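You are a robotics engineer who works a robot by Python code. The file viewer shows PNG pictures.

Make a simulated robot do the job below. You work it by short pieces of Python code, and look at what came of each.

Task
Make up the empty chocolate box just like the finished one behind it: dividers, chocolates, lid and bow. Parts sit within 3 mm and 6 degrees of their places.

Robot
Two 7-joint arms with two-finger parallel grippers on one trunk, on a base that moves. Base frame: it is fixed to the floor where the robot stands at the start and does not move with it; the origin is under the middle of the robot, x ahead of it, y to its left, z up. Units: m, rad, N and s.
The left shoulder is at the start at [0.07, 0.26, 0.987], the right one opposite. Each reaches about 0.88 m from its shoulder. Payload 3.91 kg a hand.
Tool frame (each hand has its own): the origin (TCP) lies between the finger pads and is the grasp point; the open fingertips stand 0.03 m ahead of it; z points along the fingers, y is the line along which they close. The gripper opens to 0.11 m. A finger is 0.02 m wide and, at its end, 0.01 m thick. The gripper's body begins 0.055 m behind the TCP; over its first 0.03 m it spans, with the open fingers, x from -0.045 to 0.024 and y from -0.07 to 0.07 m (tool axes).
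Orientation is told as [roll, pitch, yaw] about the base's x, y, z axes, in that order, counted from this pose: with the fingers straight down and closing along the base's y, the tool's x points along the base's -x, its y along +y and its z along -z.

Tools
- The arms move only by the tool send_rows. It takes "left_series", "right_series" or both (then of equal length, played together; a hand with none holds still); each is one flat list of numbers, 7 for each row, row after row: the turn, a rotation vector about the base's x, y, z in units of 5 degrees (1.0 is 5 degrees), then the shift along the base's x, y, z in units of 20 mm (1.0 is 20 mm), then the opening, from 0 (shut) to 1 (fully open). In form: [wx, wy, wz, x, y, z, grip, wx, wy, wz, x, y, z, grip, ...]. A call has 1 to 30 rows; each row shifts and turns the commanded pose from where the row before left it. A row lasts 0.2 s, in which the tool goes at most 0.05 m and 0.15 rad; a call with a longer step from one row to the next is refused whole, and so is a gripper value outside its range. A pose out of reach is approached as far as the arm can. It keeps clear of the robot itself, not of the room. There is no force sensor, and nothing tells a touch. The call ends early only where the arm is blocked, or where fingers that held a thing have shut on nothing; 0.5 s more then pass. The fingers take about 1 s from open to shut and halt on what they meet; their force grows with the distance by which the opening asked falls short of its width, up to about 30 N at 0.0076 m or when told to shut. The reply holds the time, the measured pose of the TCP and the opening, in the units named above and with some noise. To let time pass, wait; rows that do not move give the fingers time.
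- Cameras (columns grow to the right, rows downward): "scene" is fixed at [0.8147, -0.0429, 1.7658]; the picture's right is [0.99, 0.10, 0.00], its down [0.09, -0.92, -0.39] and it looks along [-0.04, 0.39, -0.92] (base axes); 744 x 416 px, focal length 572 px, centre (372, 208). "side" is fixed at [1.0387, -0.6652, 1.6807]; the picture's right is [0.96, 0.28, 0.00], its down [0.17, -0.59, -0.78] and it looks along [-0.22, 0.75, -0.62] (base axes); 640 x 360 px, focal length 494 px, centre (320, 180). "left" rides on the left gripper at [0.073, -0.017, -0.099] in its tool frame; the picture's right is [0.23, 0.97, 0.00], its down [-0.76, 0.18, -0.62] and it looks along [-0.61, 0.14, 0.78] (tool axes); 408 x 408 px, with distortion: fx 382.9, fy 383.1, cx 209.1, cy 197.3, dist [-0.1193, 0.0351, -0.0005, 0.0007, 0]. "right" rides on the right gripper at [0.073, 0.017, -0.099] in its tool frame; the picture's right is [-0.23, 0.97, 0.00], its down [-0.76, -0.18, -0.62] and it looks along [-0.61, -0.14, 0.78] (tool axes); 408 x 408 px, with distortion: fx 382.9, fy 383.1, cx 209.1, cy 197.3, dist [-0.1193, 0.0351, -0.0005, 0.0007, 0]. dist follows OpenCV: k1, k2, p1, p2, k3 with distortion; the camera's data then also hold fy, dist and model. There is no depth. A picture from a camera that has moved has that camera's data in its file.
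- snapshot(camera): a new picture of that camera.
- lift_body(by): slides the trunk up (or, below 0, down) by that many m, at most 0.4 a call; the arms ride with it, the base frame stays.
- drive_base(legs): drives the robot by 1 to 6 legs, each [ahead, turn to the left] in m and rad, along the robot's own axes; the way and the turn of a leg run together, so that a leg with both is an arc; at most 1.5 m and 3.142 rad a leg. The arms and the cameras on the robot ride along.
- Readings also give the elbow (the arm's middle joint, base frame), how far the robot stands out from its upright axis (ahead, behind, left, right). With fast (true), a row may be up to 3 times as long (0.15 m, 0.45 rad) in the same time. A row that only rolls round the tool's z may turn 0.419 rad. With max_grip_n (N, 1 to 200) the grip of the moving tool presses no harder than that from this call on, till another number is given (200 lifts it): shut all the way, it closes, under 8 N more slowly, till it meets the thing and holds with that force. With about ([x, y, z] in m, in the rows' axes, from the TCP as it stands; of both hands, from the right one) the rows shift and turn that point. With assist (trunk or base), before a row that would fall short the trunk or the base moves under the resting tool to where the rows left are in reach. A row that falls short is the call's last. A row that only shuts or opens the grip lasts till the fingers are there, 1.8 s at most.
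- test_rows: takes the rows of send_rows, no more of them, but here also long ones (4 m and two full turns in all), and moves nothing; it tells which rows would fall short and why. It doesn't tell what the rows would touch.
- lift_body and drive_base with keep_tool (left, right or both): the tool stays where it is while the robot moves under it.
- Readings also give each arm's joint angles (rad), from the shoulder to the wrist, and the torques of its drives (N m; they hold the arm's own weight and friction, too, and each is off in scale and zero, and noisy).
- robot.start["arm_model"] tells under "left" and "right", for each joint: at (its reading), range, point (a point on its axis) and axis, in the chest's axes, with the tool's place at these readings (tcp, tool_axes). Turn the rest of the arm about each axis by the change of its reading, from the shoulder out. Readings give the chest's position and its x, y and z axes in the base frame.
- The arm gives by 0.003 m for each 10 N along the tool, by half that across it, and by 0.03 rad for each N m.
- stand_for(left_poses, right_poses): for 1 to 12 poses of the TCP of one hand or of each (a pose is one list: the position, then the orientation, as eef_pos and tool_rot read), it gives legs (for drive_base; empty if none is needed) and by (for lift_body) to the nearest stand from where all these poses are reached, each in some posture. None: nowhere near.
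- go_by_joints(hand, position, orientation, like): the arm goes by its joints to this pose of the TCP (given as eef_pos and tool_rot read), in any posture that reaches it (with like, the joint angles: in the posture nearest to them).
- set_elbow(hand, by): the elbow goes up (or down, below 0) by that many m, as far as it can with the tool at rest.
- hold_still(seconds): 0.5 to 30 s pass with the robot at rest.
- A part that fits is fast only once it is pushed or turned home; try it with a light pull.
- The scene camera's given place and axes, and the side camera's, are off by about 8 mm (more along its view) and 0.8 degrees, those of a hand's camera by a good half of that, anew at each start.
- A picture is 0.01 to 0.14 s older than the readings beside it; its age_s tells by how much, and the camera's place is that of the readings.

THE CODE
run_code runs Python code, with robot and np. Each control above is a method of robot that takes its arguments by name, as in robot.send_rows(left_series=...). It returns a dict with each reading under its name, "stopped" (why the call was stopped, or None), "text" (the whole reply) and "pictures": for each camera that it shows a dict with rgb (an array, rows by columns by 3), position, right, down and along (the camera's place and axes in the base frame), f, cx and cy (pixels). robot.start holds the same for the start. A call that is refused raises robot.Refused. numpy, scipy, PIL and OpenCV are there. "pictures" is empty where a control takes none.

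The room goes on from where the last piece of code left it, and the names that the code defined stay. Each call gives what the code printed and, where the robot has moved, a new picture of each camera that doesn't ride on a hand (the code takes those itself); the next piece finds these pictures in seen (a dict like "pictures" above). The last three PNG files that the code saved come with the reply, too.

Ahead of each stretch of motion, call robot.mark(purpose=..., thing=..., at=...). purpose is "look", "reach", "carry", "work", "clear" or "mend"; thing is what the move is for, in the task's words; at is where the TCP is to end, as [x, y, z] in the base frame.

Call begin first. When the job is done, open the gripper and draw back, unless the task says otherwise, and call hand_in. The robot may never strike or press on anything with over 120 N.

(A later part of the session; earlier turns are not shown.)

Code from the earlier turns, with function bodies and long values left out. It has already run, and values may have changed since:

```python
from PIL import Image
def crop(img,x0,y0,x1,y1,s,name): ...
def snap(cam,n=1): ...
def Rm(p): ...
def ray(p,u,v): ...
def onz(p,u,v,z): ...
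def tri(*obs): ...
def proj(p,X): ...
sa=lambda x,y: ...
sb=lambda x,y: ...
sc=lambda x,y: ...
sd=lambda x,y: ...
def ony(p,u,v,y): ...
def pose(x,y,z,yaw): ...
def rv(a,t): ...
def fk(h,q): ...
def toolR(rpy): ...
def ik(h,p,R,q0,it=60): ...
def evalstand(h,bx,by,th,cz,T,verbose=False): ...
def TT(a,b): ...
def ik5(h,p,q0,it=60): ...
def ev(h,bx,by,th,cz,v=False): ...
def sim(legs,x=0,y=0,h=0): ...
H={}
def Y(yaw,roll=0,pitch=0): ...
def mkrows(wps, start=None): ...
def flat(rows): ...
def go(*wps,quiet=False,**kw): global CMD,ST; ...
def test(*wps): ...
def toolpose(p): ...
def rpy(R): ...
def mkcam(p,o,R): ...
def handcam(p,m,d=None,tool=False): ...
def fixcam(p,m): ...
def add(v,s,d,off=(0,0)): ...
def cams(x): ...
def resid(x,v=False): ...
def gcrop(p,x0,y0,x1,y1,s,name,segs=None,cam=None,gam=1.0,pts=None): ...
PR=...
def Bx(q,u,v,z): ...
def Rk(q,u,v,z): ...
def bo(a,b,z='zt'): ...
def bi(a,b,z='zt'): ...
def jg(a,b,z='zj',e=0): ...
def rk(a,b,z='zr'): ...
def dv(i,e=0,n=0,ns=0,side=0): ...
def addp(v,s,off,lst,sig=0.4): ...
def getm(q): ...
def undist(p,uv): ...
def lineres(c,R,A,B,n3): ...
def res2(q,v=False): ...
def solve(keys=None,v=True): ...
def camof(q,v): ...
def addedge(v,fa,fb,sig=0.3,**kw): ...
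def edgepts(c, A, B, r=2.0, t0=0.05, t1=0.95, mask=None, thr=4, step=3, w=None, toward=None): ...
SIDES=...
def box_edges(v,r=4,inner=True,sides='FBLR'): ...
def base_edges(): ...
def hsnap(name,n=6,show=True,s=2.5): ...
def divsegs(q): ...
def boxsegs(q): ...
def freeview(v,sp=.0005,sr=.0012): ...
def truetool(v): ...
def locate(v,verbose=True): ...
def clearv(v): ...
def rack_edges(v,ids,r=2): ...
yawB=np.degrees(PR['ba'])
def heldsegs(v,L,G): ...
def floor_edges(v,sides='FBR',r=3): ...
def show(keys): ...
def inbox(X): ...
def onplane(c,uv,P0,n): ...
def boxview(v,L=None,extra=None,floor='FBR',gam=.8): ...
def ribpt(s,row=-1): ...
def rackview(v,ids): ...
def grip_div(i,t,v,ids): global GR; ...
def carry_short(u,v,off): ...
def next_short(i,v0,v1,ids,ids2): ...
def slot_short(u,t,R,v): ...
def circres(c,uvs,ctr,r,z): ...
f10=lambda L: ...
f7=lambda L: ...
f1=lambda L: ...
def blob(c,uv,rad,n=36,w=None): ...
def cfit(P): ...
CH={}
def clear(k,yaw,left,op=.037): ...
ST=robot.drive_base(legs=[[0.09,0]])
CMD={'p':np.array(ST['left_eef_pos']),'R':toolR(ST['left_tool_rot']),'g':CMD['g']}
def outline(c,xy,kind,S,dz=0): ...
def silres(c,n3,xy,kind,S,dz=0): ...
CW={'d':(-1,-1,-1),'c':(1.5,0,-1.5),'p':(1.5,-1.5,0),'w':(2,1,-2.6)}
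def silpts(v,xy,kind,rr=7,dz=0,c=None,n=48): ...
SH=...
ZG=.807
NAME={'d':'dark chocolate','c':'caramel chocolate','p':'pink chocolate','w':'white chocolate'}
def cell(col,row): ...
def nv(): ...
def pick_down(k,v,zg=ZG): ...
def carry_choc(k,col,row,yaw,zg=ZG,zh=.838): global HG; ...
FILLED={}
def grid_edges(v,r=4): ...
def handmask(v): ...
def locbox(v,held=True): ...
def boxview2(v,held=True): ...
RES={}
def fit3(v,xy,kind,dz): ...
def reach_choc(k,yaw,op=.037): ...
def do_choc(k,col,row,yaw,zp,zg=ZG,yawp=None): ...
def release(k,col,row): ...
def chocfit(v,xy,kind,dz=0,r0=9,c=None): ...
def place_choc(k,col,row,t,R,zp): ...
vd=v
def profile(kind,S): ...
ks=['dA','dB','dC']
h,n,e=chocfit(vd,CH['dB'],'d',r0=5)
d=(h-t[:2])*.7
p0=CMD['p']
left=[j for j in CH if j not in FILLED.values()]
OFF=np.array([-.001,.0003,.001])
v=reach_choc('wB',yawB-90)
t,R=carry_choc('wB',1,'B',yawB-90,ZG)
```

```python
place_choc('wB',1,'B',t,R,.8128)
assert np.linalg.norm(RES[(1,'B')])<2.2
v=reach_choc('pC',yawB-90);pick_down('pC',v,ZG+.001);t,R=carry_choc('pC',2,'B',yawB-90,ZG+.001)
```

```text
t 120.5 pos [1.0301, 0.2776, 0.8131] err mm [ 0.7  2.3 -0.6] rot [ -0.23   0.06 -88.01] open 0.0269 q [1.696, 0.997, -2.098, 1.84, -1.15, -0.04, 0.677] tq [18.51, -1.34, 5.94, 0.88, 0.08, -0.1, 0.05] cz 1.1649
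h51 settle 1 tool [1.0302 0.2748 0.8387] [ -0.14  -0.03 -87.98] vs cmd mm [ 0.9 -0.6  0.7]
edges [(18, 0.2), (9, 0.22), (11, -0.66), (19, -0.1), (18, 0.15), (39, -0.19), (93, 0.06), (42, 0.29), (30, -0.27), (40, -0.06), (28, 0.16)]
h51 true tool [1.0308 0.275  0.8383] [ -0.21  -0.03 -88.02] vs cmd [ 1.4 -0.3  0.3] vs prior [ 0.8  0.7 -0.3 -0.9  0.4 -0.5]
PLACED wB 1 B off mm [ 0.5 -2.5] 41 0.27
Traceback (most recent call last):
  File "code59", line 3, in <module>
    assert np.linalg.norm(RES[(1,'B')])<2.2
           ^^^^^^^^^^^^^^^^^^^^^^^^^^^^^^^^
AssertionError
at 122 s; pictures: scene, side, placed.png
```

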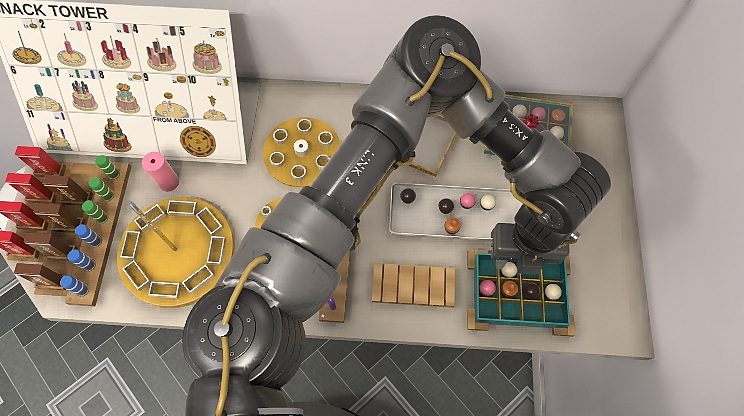

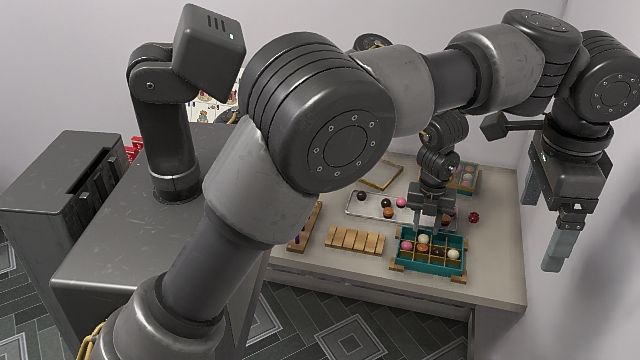

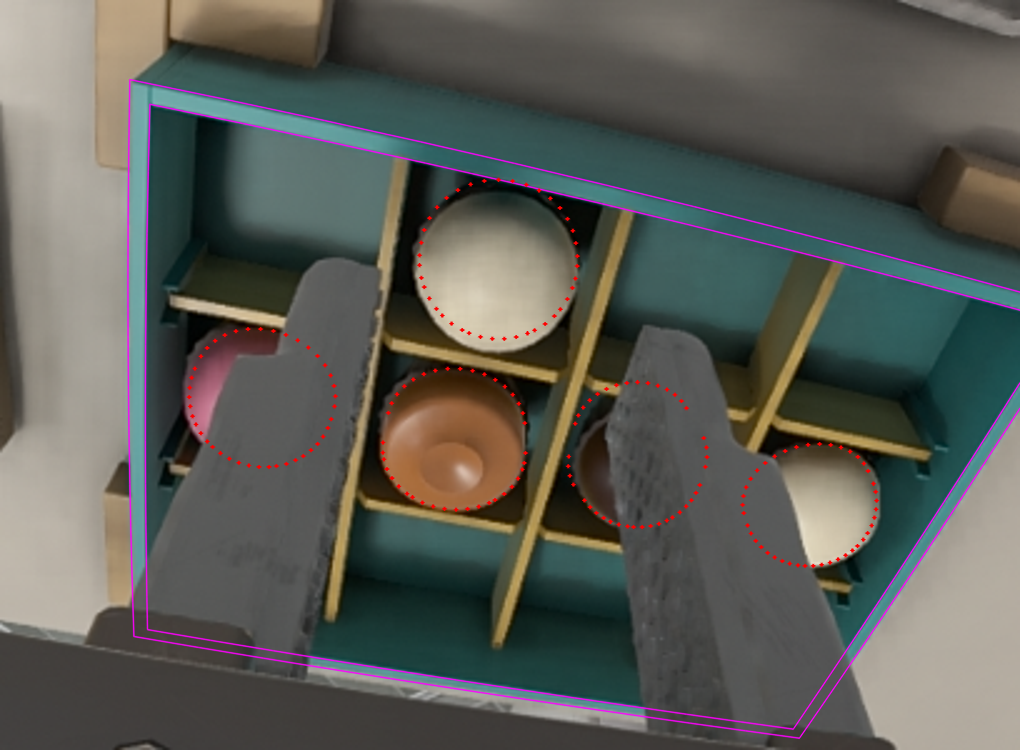

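```python
def scenecheck(name='s.png',cells=None):
    p=snap('scene',12);c=fixcam(p,getm(PR)[6:12]);E=[]
    for k in 'FBLR':
        a,b,o=SIDES[k]
        if k in'R': u=edgepts(c,bo(*a)(PR),bo(*b)(PR),r=2,w=(1,-.5,0),toward=o,t0=.2,t1=.8,step=1.5);E.append((k,bo(*a)(PR),bo(*b)(PR),u))
        u=edgepts(c,bi(*a)(PR),bi(*b)(PR),r=1.5,w=(0,1,0),toward=o,step=1.5);E.append((k+'i',bi(*a)(PR),bi(*b)(PR),u))
    for k,A,B,u in E:
        if len(u)>3: X=np.array([inbox(onz(c,*w,A[2])) for w in u]);ax=0 if k[0] in'LR' else 1;print(k,len(u),round((np.median(X[:,ax])-inbox(A)[ax])*1000,1),end='; ')
    print()
    for cl,j in FILLED.items():
        xy=cell(*cl);ol=outline(c,xy,j[0],SH,-.002);m=(ol.min(0)+ol.max(0))/2
        u=blob(c,m,7.7,w=(1,-.3,0) if j[0]!='d' else CW['d']);uv,r=cfit(u);uv,r=cfit(blob(c,uv,7.7,w=(1,-.3,0) if j[0]!='d' else CW['d']))
        print(cl,j,((onz(c,*uv,.778)-onz(c,*m,.778))[:2]*1000).round(1),round(r,2))
    gcrop(p,460,240,585,340,9,name,boxsegs(PR),c,gam=.75,pts=np.vstack([outline(c,cell(*cl),j[0],SH,-.002)[::3] for cl,j in FILLED.items()]))
scenecheck()
```

```text
Fi 49 1.7; Bi 36 0.8; Li 38 -0.2; R 26 0.1; Ri 38 0.2; 
(3, 'M') wC [0.5 3.1] 8.11
(0, 'M') pB [-0.7  1.8] 7.97
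(1, 'M') cA [0.7 2.9] 7.65
(2, 'M') dB [-0.4  1.3] 8.46
(1, 'B') wB [ 0.5 -0.5] 7.66
at 122 s; pictures: s.png
```

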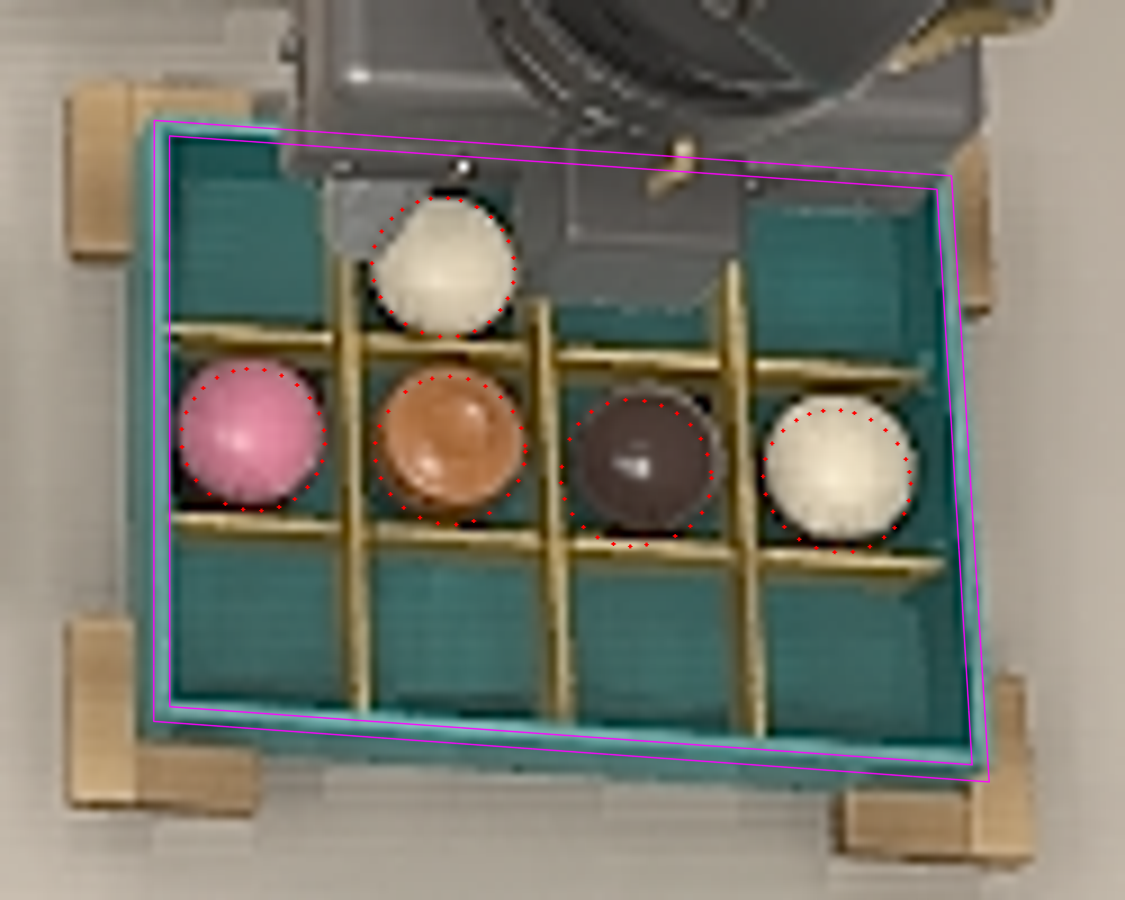

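```python
k='wB';cl=(1,'B');t,R=truetool('h51');h=cell(*cl)+[.0004,-.0024];p0=CMD['p'];a=p0[:2]+h-t[:2];z=p0[2]+.8130-t[2]+.0005
robot.mark(purpose='mend',thing='white chocolate',at=[*cell(*cl),.813])
go(([*a,.825],None,.032,.013),([*a,z],None,None,.007),(None,None,0),max_grip_n=3)
v=nv();t,R=boxview2(v);h,n,e=chocfit(v,h,'w',-.002,r0=5);print((h-cell(*cl))*1000,n,e);i1=gcrop(H[v],100,40,320,240,3,None,gam=.8,pts=outline(camof(PR,v),cell(*cl),'w',SH,-.002)[::2])
assert ST['left_opening']>.021
go((CMD['p']+[0,.0027,0],None,None,.001))
v=nv();t,R=boxview2(v);h,n,e=chocfit(v,cell(*cl),'w',-.002,r0=6);print((h-cell(*cl))*1000,n,e)
Image.fromarray(np.hstack([i1,gcrop(H[v],100,40,320,240,3,None,gam=.8,pts=outline(camof(PR,v),cell(*cl),'w',SH,-.002)[::2])])).save('a.png')
```

```text
t 124.3 pos [1.0285, 0.2756, 0.8134] err mm [-0.2  1.5  0.2] rot [  0.06  -0.11 -88.06] open 0.0272 q [1.684, 1.004, -2.079, 1.845, -1.154, -0.051, 0.675] tq [17.55, -1.23, 6.02, 0.8, 0.09, -0.07, 0.05] cz 1.1643
h52 settle 1 tool [1.0311 0.2754 0.8127] [  0.09  -0.09 -88.  ] vs cmd mm [ 2.4  1.3 -0.5]
edges [(15, 0.15), (3, 0.11), (20, 0.05), (64, -0.02), (72, 0.29), (43, -0.3), (42, -0.11), (23, 0.11)]
h52 true tool [1.0304 0.275  0.8126] [  0.06  -0.1  -88.03] vs cmd [ 1.7  1.  -0.6] vs prior [ 0.2  0.1 -0.9  0.1  0.2  0.1]
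[ 1.0933 -2.2497] 23 0.19
t 125.2 pos [1.0305, 0.2773, 0.8146] err mm [1.8 0.5 1.4] rot [  0.17  -0.11 -88.06] open 0.0268 q [1.686, 1.009, -2.079, 1.841, -1.155, -0.047, 0.668] tq [17.84, -1.07, 5.77, 0.62, -0.14, -0.04, 0.05] cz 1.1643
h53 settle 1 tool [1.0294 0.2787 0.8137] [  0.12  -0.1  -88.  ] vs cmd mm [0.6 1.9 0.4]
edges [(15, 0.09), (3, 0.06), (20, 0.11), (65, -0.02), (68, 0.29), (42, -0.31), (43, -0.1), (24, 0.1)]
h53 true tool [1.0304 0.2771 0.8137] [  0.13  -0.1  -88.03] vs cmd [1.7 0.3 0.5] vs prior [ 0.  -0.3 -0.9  0.   0.3  0.1]
[ 1.1151 -0.9925] 28 0.14
at 125 s; pictures: scene, side, a.png
```

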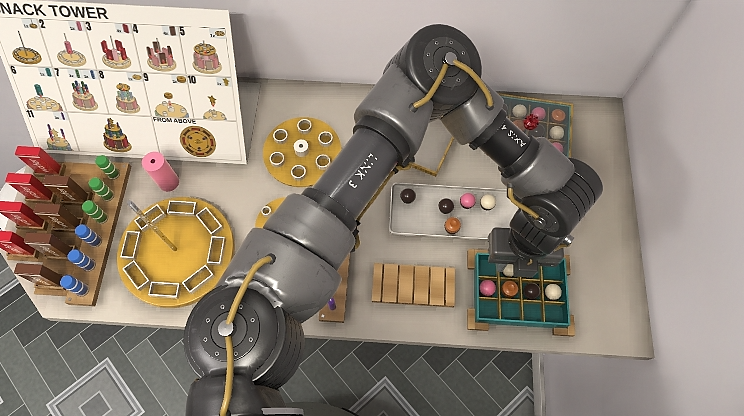

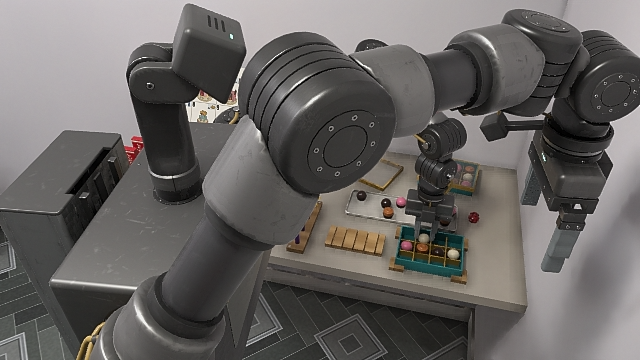

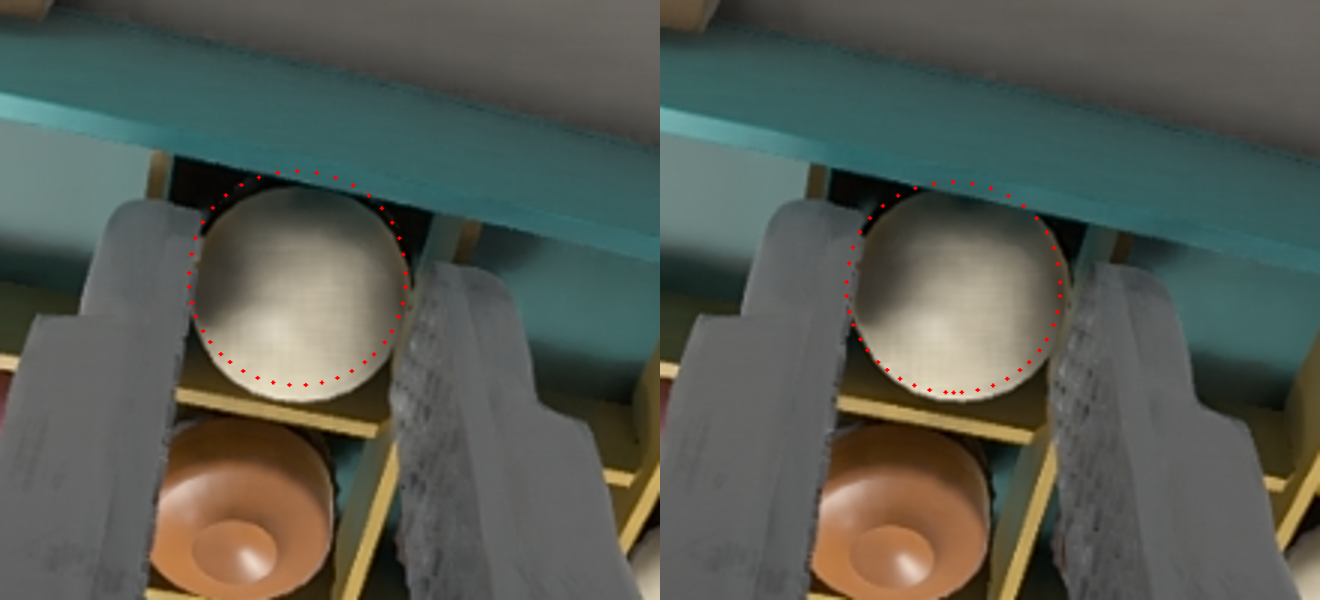

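```python
release('wB',1,'B')
assert np.linalg.norm(RES[(1,'B')])<2.0
def pick_down(k,v,zg=ZG,N=6):
    t,R=truetool(v);xy,n,e=chocfit(v,CH[k],k[0]);print(k,'seen',xy,n,e,'shift',((xy-CH[k])*1000).round(1))
    assert np.linalg.norm(xy-CH[k])<.005 and n>20 and e<.5
    d=xy-t[:2]-R[:2,0]*.0004;p0=CMD['p'];CH[k]=xy
    go(([*(p0[:2]+d),p0[2]-.008],None,None,.01),([*(p0[:2]+d),zg+OFF[2]],None,None,.008),(None,None,0),max_grip_n=N)
    assert .026<ST['left_opening']<.031
    return ST['left_eef_pos'][2]
OFF=np.array([-.001,-.0005,.001])
v=reach_choc('pC',yawB-90);pick_down('pC',v,.812);t,R=carry_choc('pC',2,'B',yawB-90,.812)
```

```text
h54 settle 1 tool [1.0305 0.2769 0.8376] [ -0.02  -0.1  -88.03] vs cmd mm [ 1.8  0.1 -0.4]
edges [(18, 0.16), (9, 0.07), (9, -0.64), (18, -0.03), (18, 0.19), (89, -0.01), (49, 0.33), (29, -0.26), (40, -0.09), (27, 0.12)]
h54 true tool [1.0307 0.277  0.8379] [ -0.01  -0.15 -88.06] vs cmd [ 2.   0.2 -0.1] vs prior [-0.4  0.3 -0.6  0.2  0.5 -0.2]
PLACED wB 1 B off mm [ 1.  -0.7] 45 0.24
h55 settle 1 tool [1.0849 0.4038 0.8304] [  0.03  -0.24 -87.95] vs cmd mm [ 0.7  0.5 -1.6]
pC seen [1.0854 0.4055] 48 0.08 shift [0.2 1.7]
t 130.3 pos [1.0861, 0.4045, 0.8131] err mm [0.9 0.2 0.1] rot [ -0.06  -0.23 -88.06] open 0.0268 q [1.665, 0.927, -2.161, 1.232, -1.098, 0.222, 0.202] tq [20.24, -1.46, 4.94, -1.17, 0.04, 0.0, 0.03] cz 1.168
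t 132.2 pos [1.0671, 0.2779, 0.8372] err mm [ 0.4  0.9 -0.8] rot [ -0.06  -0.11 -88.06] open 0.0268 q [1.721, 0.93, -2.065, 1.728, -1.189, 0.033, 0.642] tq [20.43, -1.5, 6.38, 0.49, 0.16, 0.07, 0.02] cz 1.1674
h56 settle 1 tool [1.0665 0.278  0.8374] [ -0.06  -0.08 -87.83] vs cmd mm [-0.2  1.  -0.6]
edges [(18, 0.47), (14, 0.15), (20, -0.73), (11, 0.94), (9, -0.12), (12, -0.25), (75, 0.05), (32, -0.12), (17, 0.18)]
h56 true tool [1.0674 0.2775 0.837 ] [ -0.09  -0.16 -88.  ] vs cmd [ 0.7  0.6 -1. ] vs prior [ 0.2  0.2 -0.8 -1.2  0.6 -1. ]
in hand [ 0.1 -0.2 30. ] 28 0.05 to cell mm [ 0.3 -0.1]
at 132 s; pictures: scene, side, placed.png, pick.png, hover.png
```

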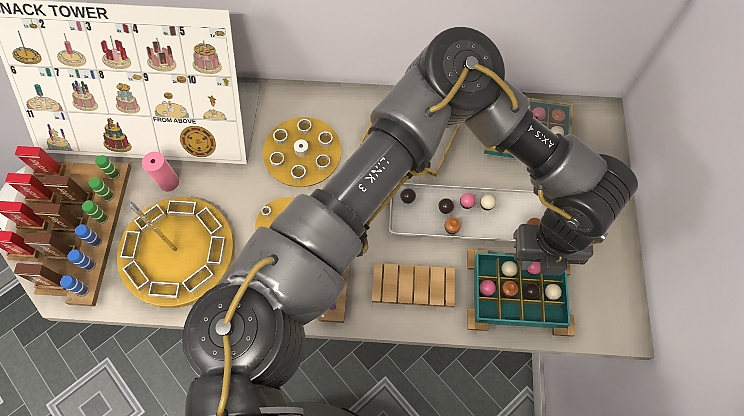

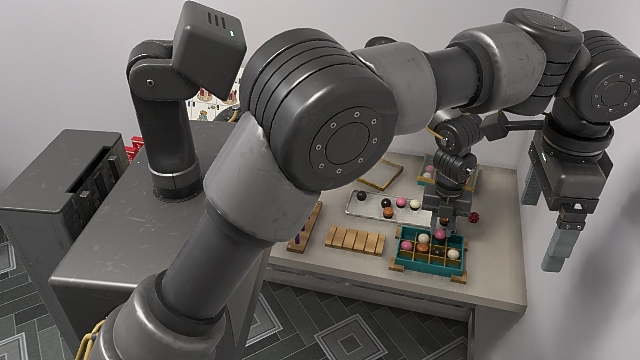

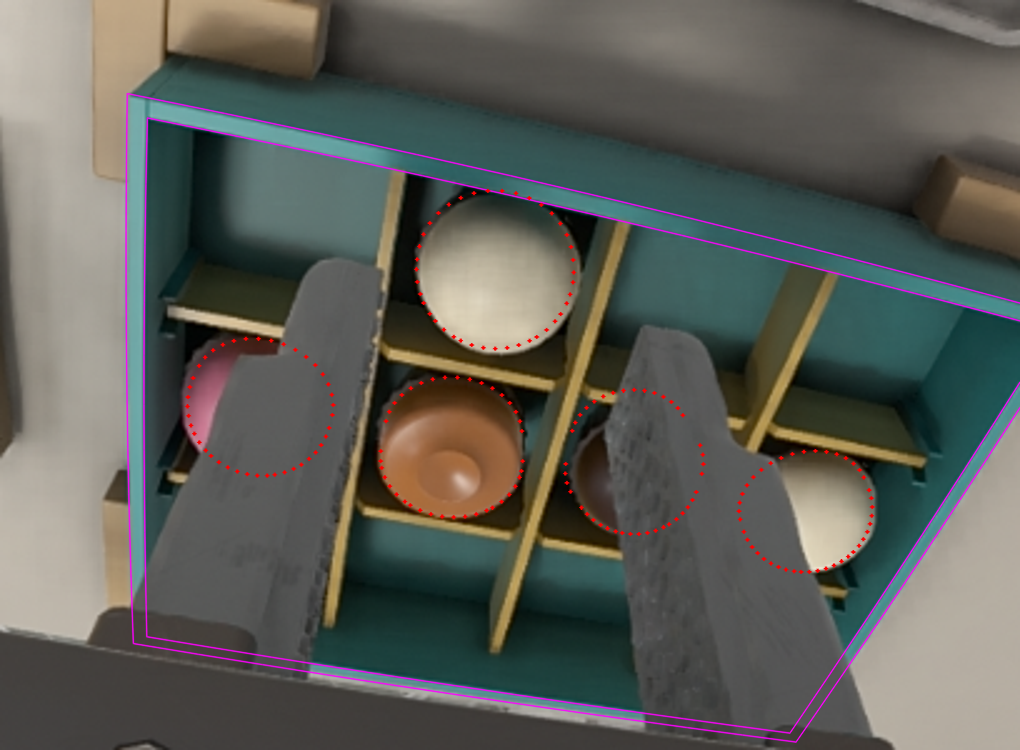

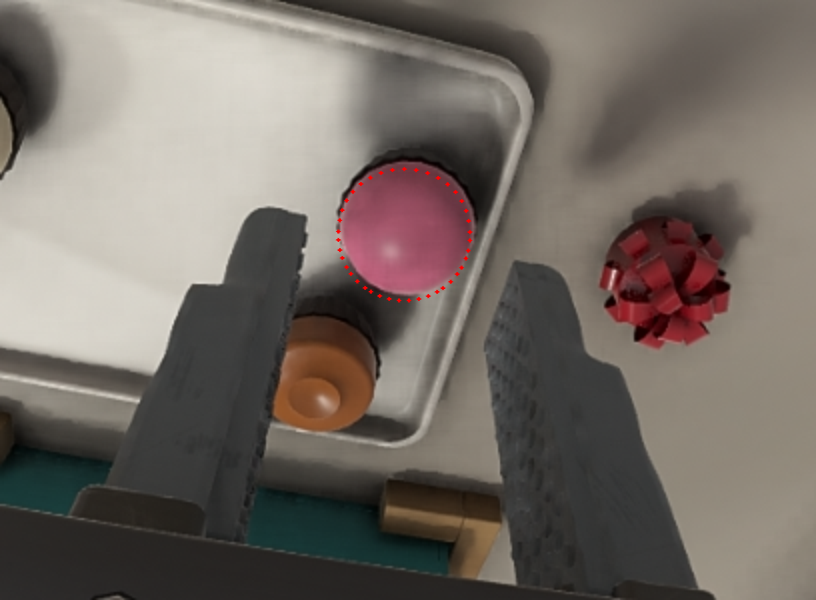

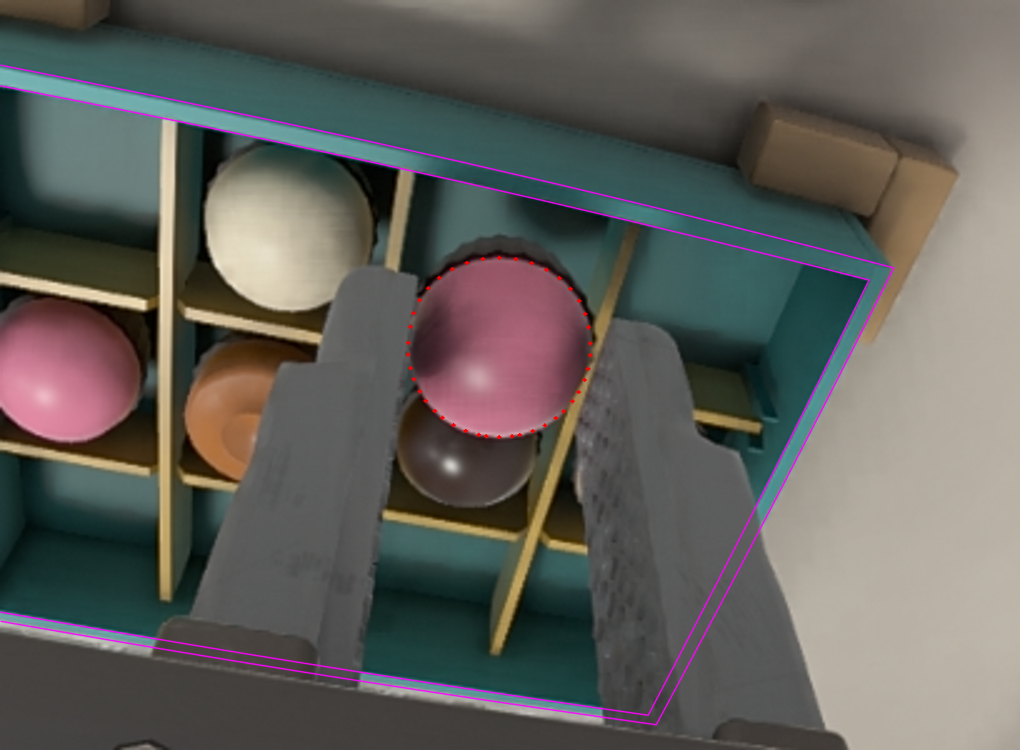

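```python
def release(k,col,row,op=None):
    a=CMD['p'][:2];z=CMD['p'][2];xy=cell(col,row);op=op or ST['left_opening']+.0035
    robot.mark(purpose='clear',thing=NAME[k[0]],at=[*a,.836])
    go((None,None,op),([*a,z+.009],None,None,.01),([*a,.838],None,.036,.01),quiet=True)
    FILLED[(col,row)]=k;v=nv();t,R=boxview2(v,False)
    h,n,e=chocfit(v,xy,k[0],-.002,r0=9);RES[(col,row)]=(h-xy)*1000;print('PLACED',k,col,row,'off mm',((h-xy)*1000).round(1),n,e)
    gcrop(H[v],0,0,408,300,3,'placed.png',boxsegs(PR),camof(PR,v),gam=.7,pts=np.vstack([outline(camof(PR,v),cell(*c),j[0],SH,-.002)[::2] for c,j in FILLED.items()]))
def place_choc(k,col,row,t,R,zp,sh=(0,0)):
    xy=cell(col,row)+sh;d=xy-(t+R@HG)[:2];p0=CMD['p'];assert np.abs(d).max()<.004
    z=p0[2]+zp-t[2];a=p0[:2]+d
    go(([*a,p0[2]-.007],None,None,.01),([*a,z],None,None,.007))
    release(k,col,row)
place_choc('pC',2,'B',t,R,.8137,(.0004,0))
```

```text
t 133.4 pos [1.0689, 0.2794, 0.814] err mm [ 1.5  2.5 -0.7] rot [ -0.06  -0.23 -88.06] open 0.0268 q [1.667, 0.918, -2.066, 1.693, -1.145, 0.012, 0.621] tq [20.39, -0.82, 6.08, 1.07, 0.09, -0.11, 0.07] cz 1.1674
h57 settle 1 tool [1.0675 0.2778 0.8386] [  0.03  -0.22 -88.02] vs cmd mm [0.1 0.9 0.6]
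edges [(17, 0.57), (18, 0.28), (8, 0.27), (20, -0.88), (11, 0.88), (19, 0.15), (8, -0.36), (44, -0.01), (88, 0.03), (26, -0.14), (13, 0.17)]
h57 true tool [1.0686 0.2772 0.8383] [ -0.09  -0.34 -88.03] vs cmd [1.2 0.3 0.3] vs prior [ 0.6  0.  -0.5 -2.   1.3  0.1]
PLACED pC 2 B off mm [ 1.3 -0.5] 39 0.18
at 135 s; pictures: scene, side, placed.png
```

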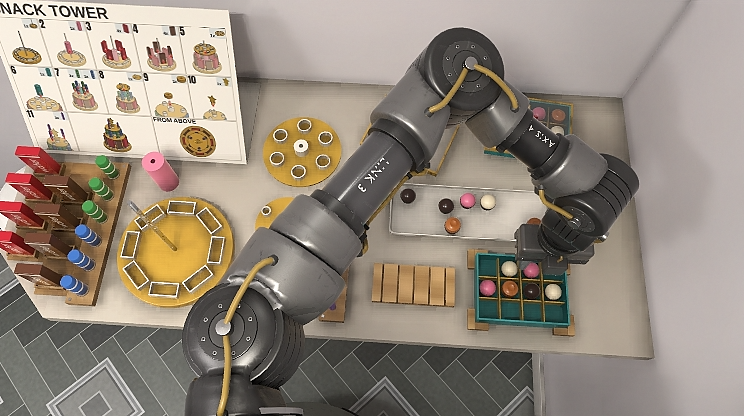

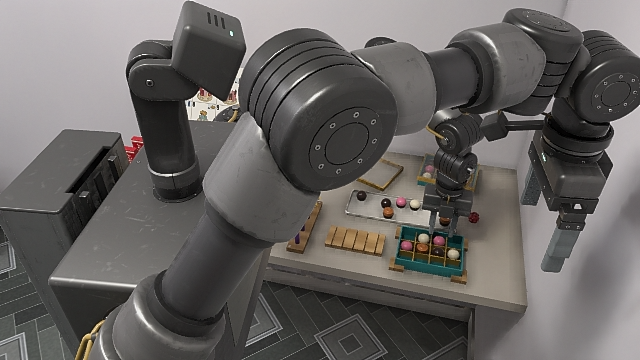

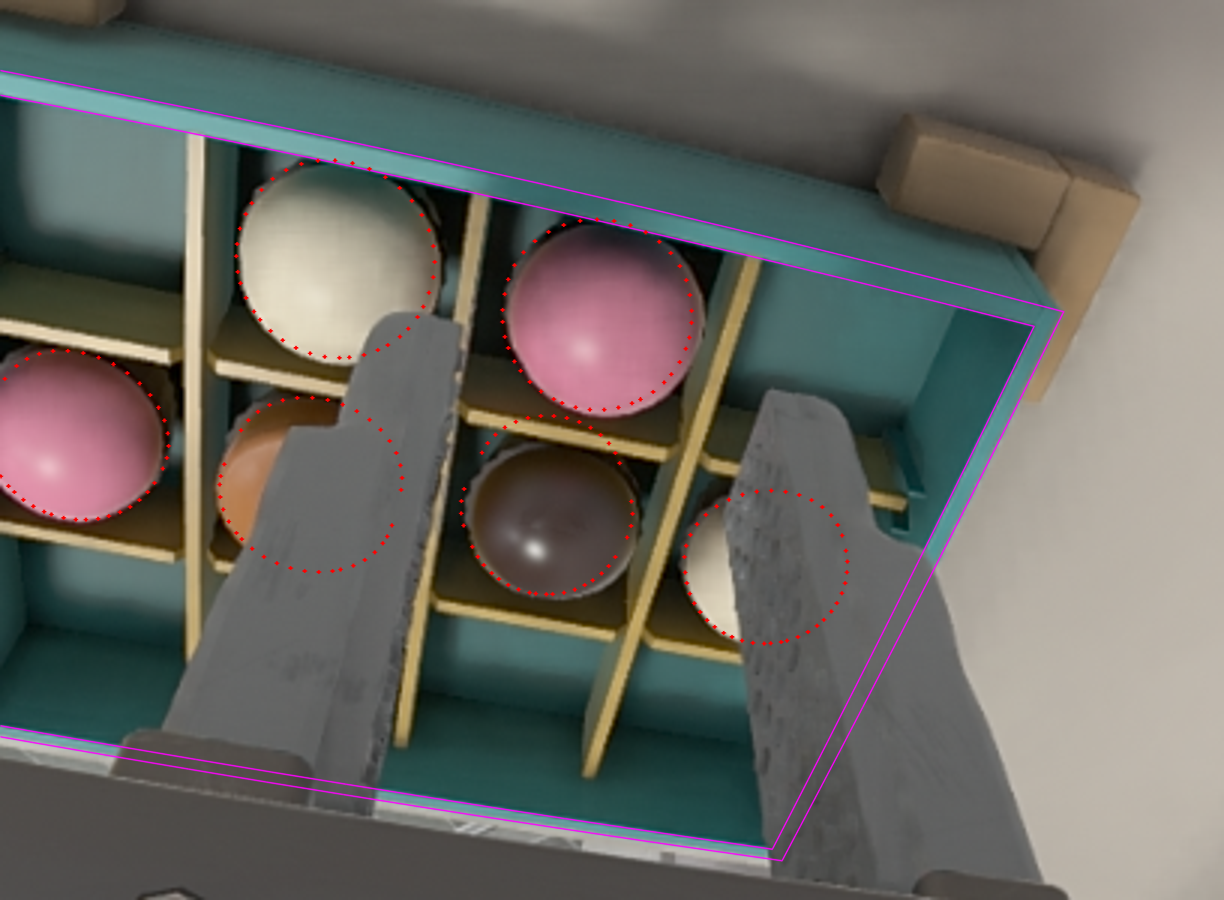

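```python
OFF=np.array([-.0012,-.0007,.0008])
CH['dA']=np.array([.838,.402]);CH['dC']=np.array([.910,.3875])
v=reach_choc('dA',yawB-90);zz=pick_down('dA',v,.8093,N=5);t,R=carry_choc('dA',1,'F',yawB-90,.8093)
```

```text
h58 settle 1 tool [0.8383 0.4019 0.8318] [ -0.05  -0.35 -88.13] vs cmd mm [ 1.5  0.6 -0.2]
dA seen [0.8383 0.4017] 45 0.23 shift [ 0.3 -0.3]
t 138.9 pos [0.8365, 0.403, 0.8093] err mm [-0.3  1.5 -0.8] rot [ -0.17  -0.34 -88.18] open 0.0277 q [1.759, 1.627, -2.107, 1.944, -1.25, -0.131, 0.159] tq [7.44, -3.06, 5.9, 1.37, 0.11, -0.01, 0.08] cz 1.169
t 141.8 pos [1.0322, 0.2004, 0.8373] err mm [ 1.1  0.9 -0.7] rot [ -0.23  -0.23 -88.06] open 0.0277 q [1.696, 0.887, -2.019, 2.005, -1.216, -0.068, 0.949] tq [18.85, -0.81, 5.93, 0.91, 0.15, -0.07, 0.03] cz 1.1669
h59 settle 1 tool [1.0325 0.2003 0.838 ] [ -0.12  -0.28 -87.95] vs cmd mm [1.4 0.7 0. ]
edges [(22, 0.57), (23, 0.36), (21, 0.3), (19, 0.3), (10, 1.04), (18, 0.58), (42, -0.46), (26, 0.07), (61, 0.19), (51, -0.4), (23, -0.1), (15, 0.09)]
h59 true tool [1.033  0.2002 0.8377] [ -0.15  -0.28 -88.05] vs cmd [ 1.9  0.6 -0.3] vs prior [ 0.2  0.4 -0.4 -0.4 -0.4 -0.8]
in hand [ 0.5 -0.2 30. ] 29 0.19 to cell mm [-0.6 -0.3]
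at 142 s; pictures: scene, side, pick.png, hover.png
```

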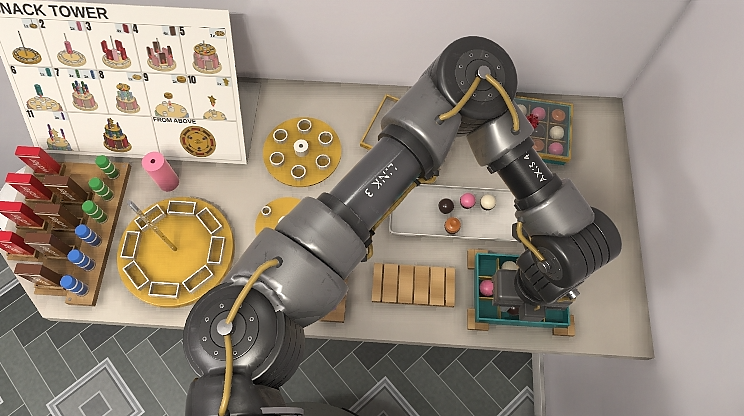

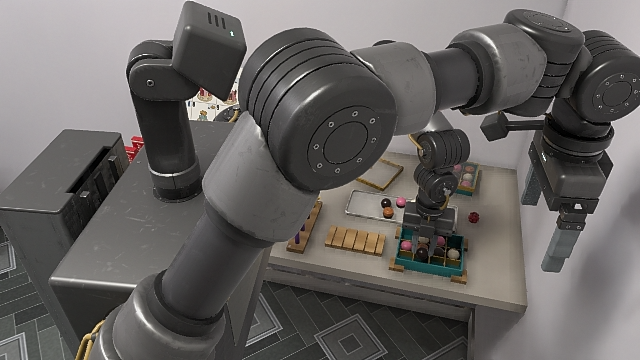

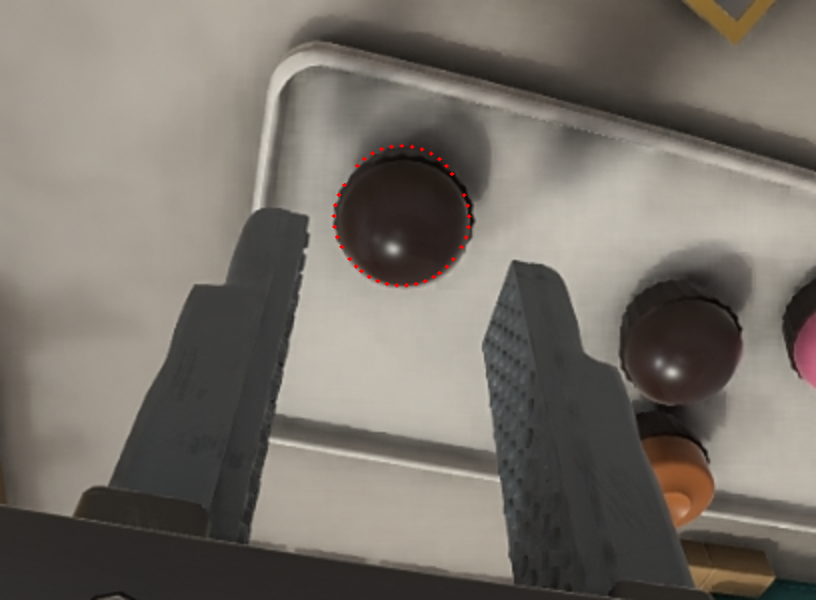

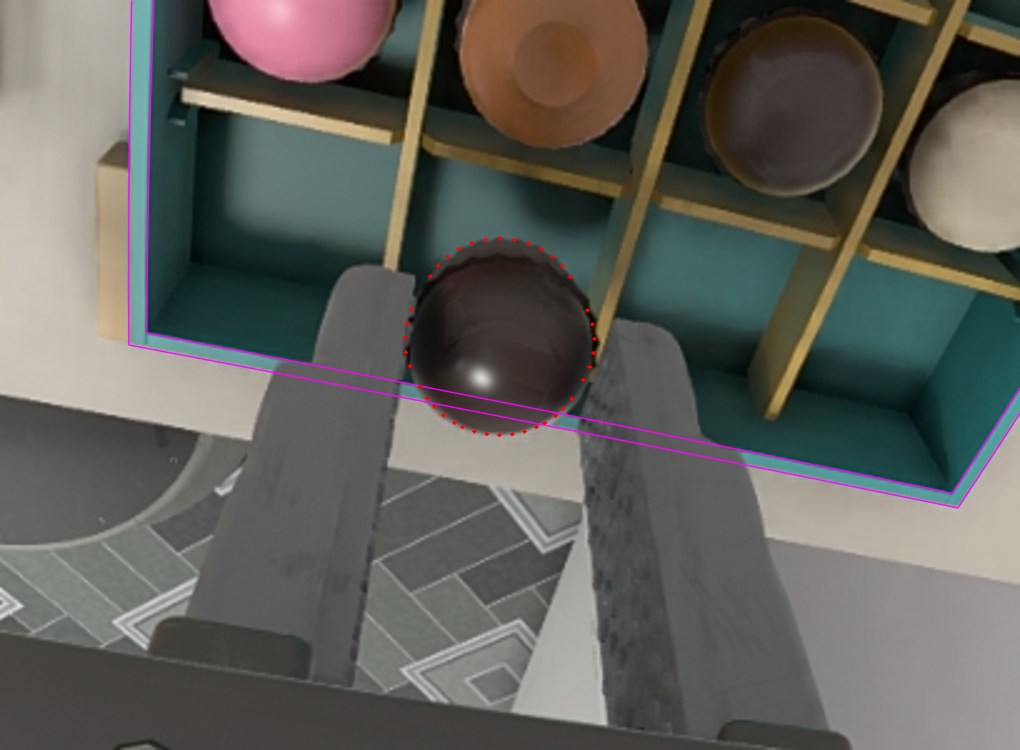

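```python
place_choc('dA',1,'F',t,R,.8128,(-.0003,0))
```

```text
t 143.0 pos [1.0322, 0.2005, 0.8134] err mm [2.  1.3 0.3] rot [ -0.23  -0.34 -88.06] open 0.0277 q [1.639, 0.878, -2.028, 1.974, -1.178, -0.11, 0.923] tq [19.52, -0.44, 6.39, 1.69, 0.07, -0.09, 0.04] cz 1.1669
h60 settle 1 tool [1.0324 0.2001 0.8364] [ -0.1   -0.29 -88.07] vs cmd mm [ 2.2  0.9 -1.6]
edges [(24, 0.71), (21, 0.4), (19, 0.36), (9, 1.16), (18, 0.6), (67, -0.42), (42, 0.08), (57, 0.2), (51, -0.4), (20, -0.14), (14, 0.1)]
h60 true tool [1.0319 0.2002 0.8376] [ -0.15  -0.34 -88.1 ] vs cmd [ 1.7  1.  -0.4] vs prior [ 0.2  0.9  0.  -0.4 -0.3 -0.5]
PLACED dA 1 F off mm [ 0.1 -0.2] 36 0.2
at 144 s; pictures: scene, side, placed.png
```

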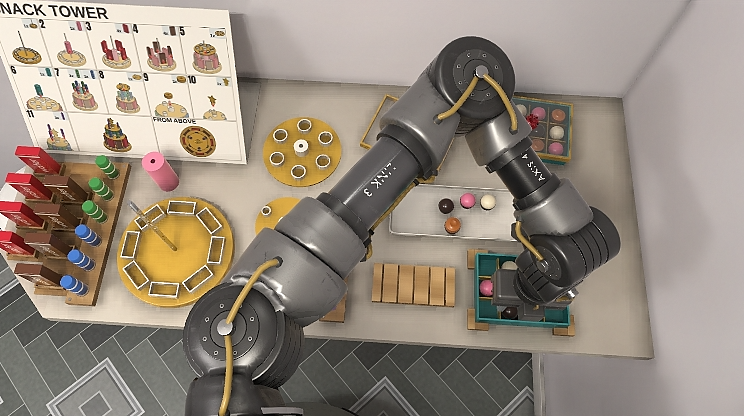

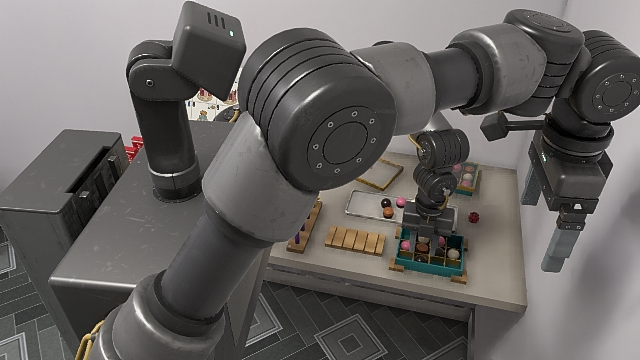

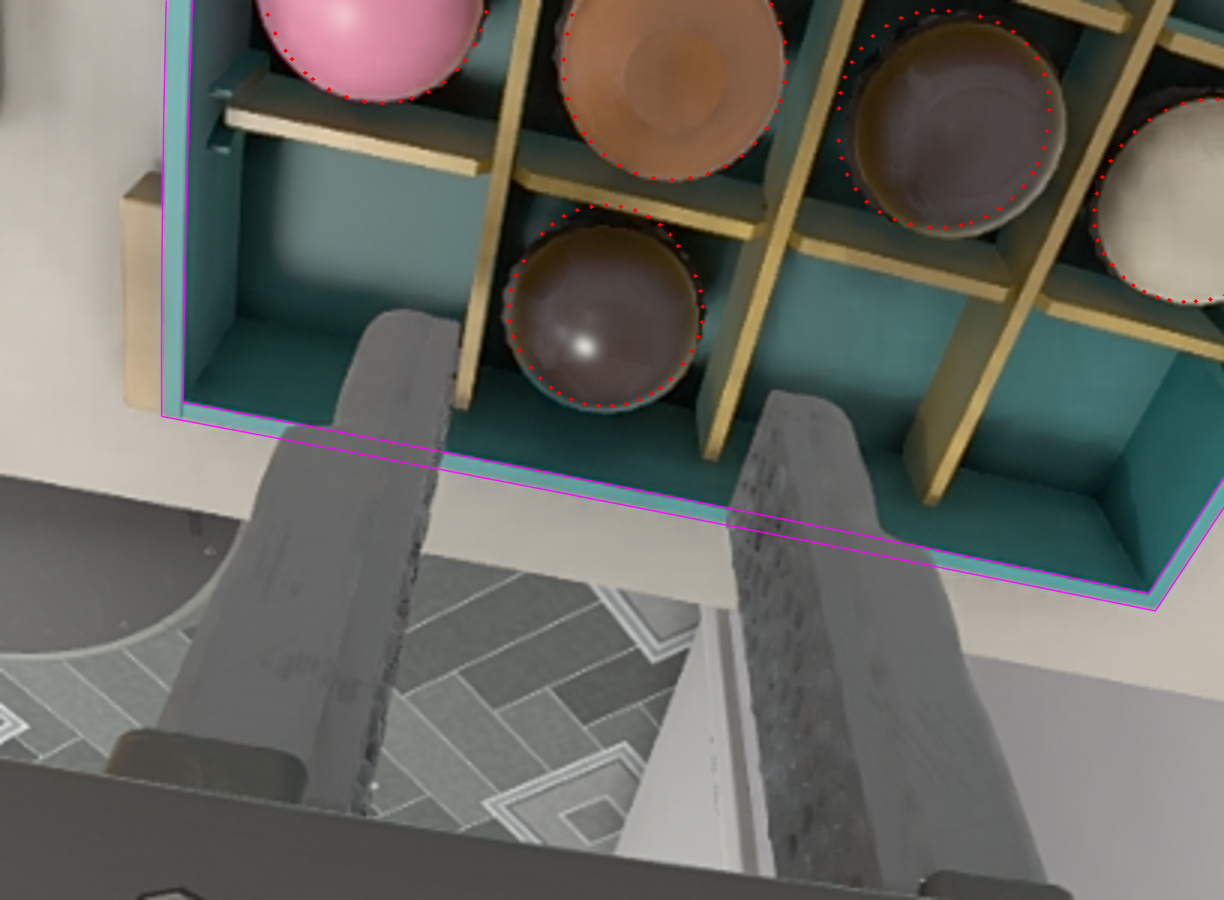

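```python
left=[j for j in CH if j not in FILLED.values()];print(clear('cB',yawB-90,left))
v=reach_choc('cB',yawB-90);zz=pick_down('cB',v,.8140,N=6);t,R=carry_choc('cB',2,'F',yawB-90,.8140)
assert abs(HG[0])<.002
place_choc('cB',2,'F',t,R,.8130,(0,0))
```

```text
0.015854435619676747
h61 settle 1 tool [0.9237 0.3488 0.8325] [ -0.03   0.02 -88.03] vs cmd mm [0.7 1.3 0.5]
cB seen [0.925  0.3493] 45 0.07 shift [0.8 1.2]
t 148.7 pos [0.9239, 0.3478, 0.8162] err mm [-0.4  0.6  1.4] rot [ -0.11   0.11 -88.06] open 0.0211 q [1.693, 1.351, -2.061, 1.96, -1.216, -0.113, 0.442] tq [9.82, -2.62, 4.77, 1.59, 0.28, -0.08, 0.11] cz 1.1685
Traceback (most recent call last):
  File "code66", line 3, in <module>
    v=reach_choc('cB',yawB-90);zz=pick_down('cB',v,.8140,N=6);t,R=carry_choc('cB',2,'F',yawB-90,.8140)
                                  ~~~~~~~~~^^^^^^^^^^^^^^^^^^
  File "code62", line 9, in pick_down
    assert .026<ST['left_opening']<.031
           ^^^^^^^^^^^^^^^^^^^^^^^^^^^^
AssertionError
at 149 s; pictures: scene, side, pick.png
```

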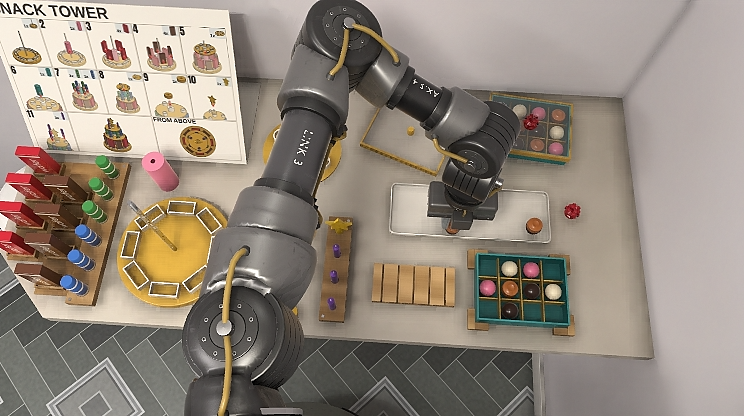

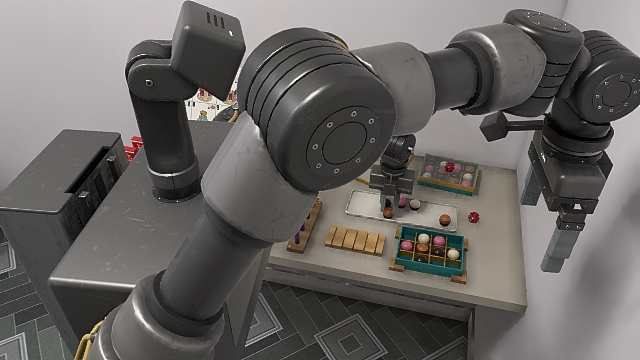

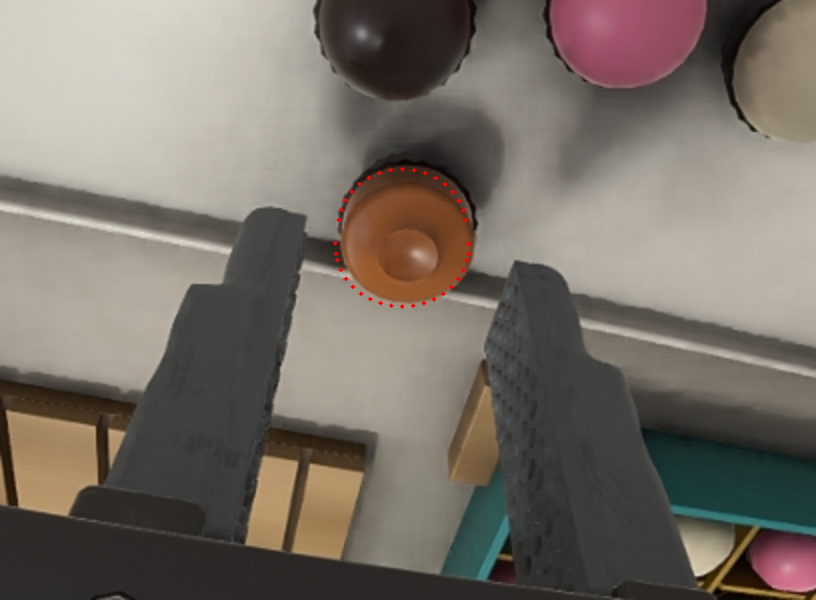

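```python
v=nv();hsnap(v,show=False);freeview(v);h,n,e=chocfit(v,CH['cB'],'c',r0=6);t,R=truetool(v);print(h,n,e,t)
gcrop(H[v],0,0,408,300,2,'pick.png',pts=outline(camof(PR,v),h,'c',SH)[::2])
d=h-t[:2]-R[:2,0]*.0003;p0=CMD['p'];assert np.abs(d).max()<.004
robot.mark(purpose='mend',thing='caramel chocolate',at=[*h,.811])
go((None,None,.035),([*(p0[:2]+d),.8112],None,None,.004),(None,None,0),max_grip_n=5)
assert .026<ST['left_opening']<.03
t,R=carry_choc('cB',2,'F',yawB-90,.811)
assert abs(HG[0])<.002
place_choc('cB',2,'F',t,R,.8130,(0,0))
```

```text
h62 settle 1 tool [0.9259 0.3476 0.816 ] [ -0.13   0.08 -87.94] vs cmd mm [1.5 0.4 1.2]
[0.9245 0.3491] 20 0.13 [0.9249 0.3477 0.8161]
t 150.5 pos [0.9251, 0.3495, 0.8113] err mm [1.2 1.2 0.1] rot [  0.     0.   -88.06] open 0.0277 q [1.714, 1.347, -2.107, 1.951, -1.19, -0.113, 0.433] tq [10.8, -1.98, 5.8, 1.63, -0.03, -0.13, 0.05] cz 1.1681
t 152.8 pos [1.0696, 0.2029, 0.8366] err mm [ 0.5  2.1 -1.4] rot [ -0.11   0.11 -88.06] open 0.0277 q [1.684, 0.817, -2.002, 1.857, -1.216, -0.019, 0.88] tq [20.01, -0.89, 6.66, 1.21, 0.14, -0.08, 0.04] cz 1.1675
h63 settle 1 tool [1.0705 0.2016 0.8378] [ -0.17   0.02 -87.97] vs cmd mm [ 1.4  0.8 -0.2]
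edges [(16, 0.52), (23, 0.07), (21, -0.07), (20, -0.14), (8, 0.05), (38, -0.28), (29, 0.17), (107, -0.17), (69, 0.19)]
h63 true tool [1.0705 0.2024 0.838 ] [ -0.14   0.06 -88.03] vs cmd [ 1.4  1.6 -0. ] vs prior [ 0.   0.7  0.2 -0.   0.  -0.3]
in hand [-0.3 -0.  30. ] 25 0.16 to cell mm [-0.1 -0.6]
t 154.1 pos [1.0706, 0.2022, 0.8116] err mm [ 1.7  2.  -1.4] rot [ -0.11   0.11 -88.06] open 0.0277 q [1.628, 0.808, -2.009, 1.829, -1.178, -0.059, 0.859] tq [20.66, -0.08, 6.53, 1.39, 0.02, -0.1, 0.11] cz 1.1675
h64 settle 1 tool [1.0699 0.2005 0.8381] [ -0.04   0.03 -88.1 ] vs cmd mm [1.  0.3 0.1]
edges [(17, 0.52), (21, 0.03), (18, -0.19), (19, 0.25), (69, -0.3), (52, 0.18), (98, -0.18), (65, 0.18)]
h64 true tool [1.0698 0.2008 0.8389] [ -0.01   0.01 -88.12] vs cmd [0.9 0.6 0.9] vs prior [-0.2  1.1  0.2 -0.  -0.2 -0.7]
PLACED cB 2 F off mm [-0.3 -2.5] 47 0.11
at 155 s; pictures: scene, side, pick.png, hover.png, placed.png
```

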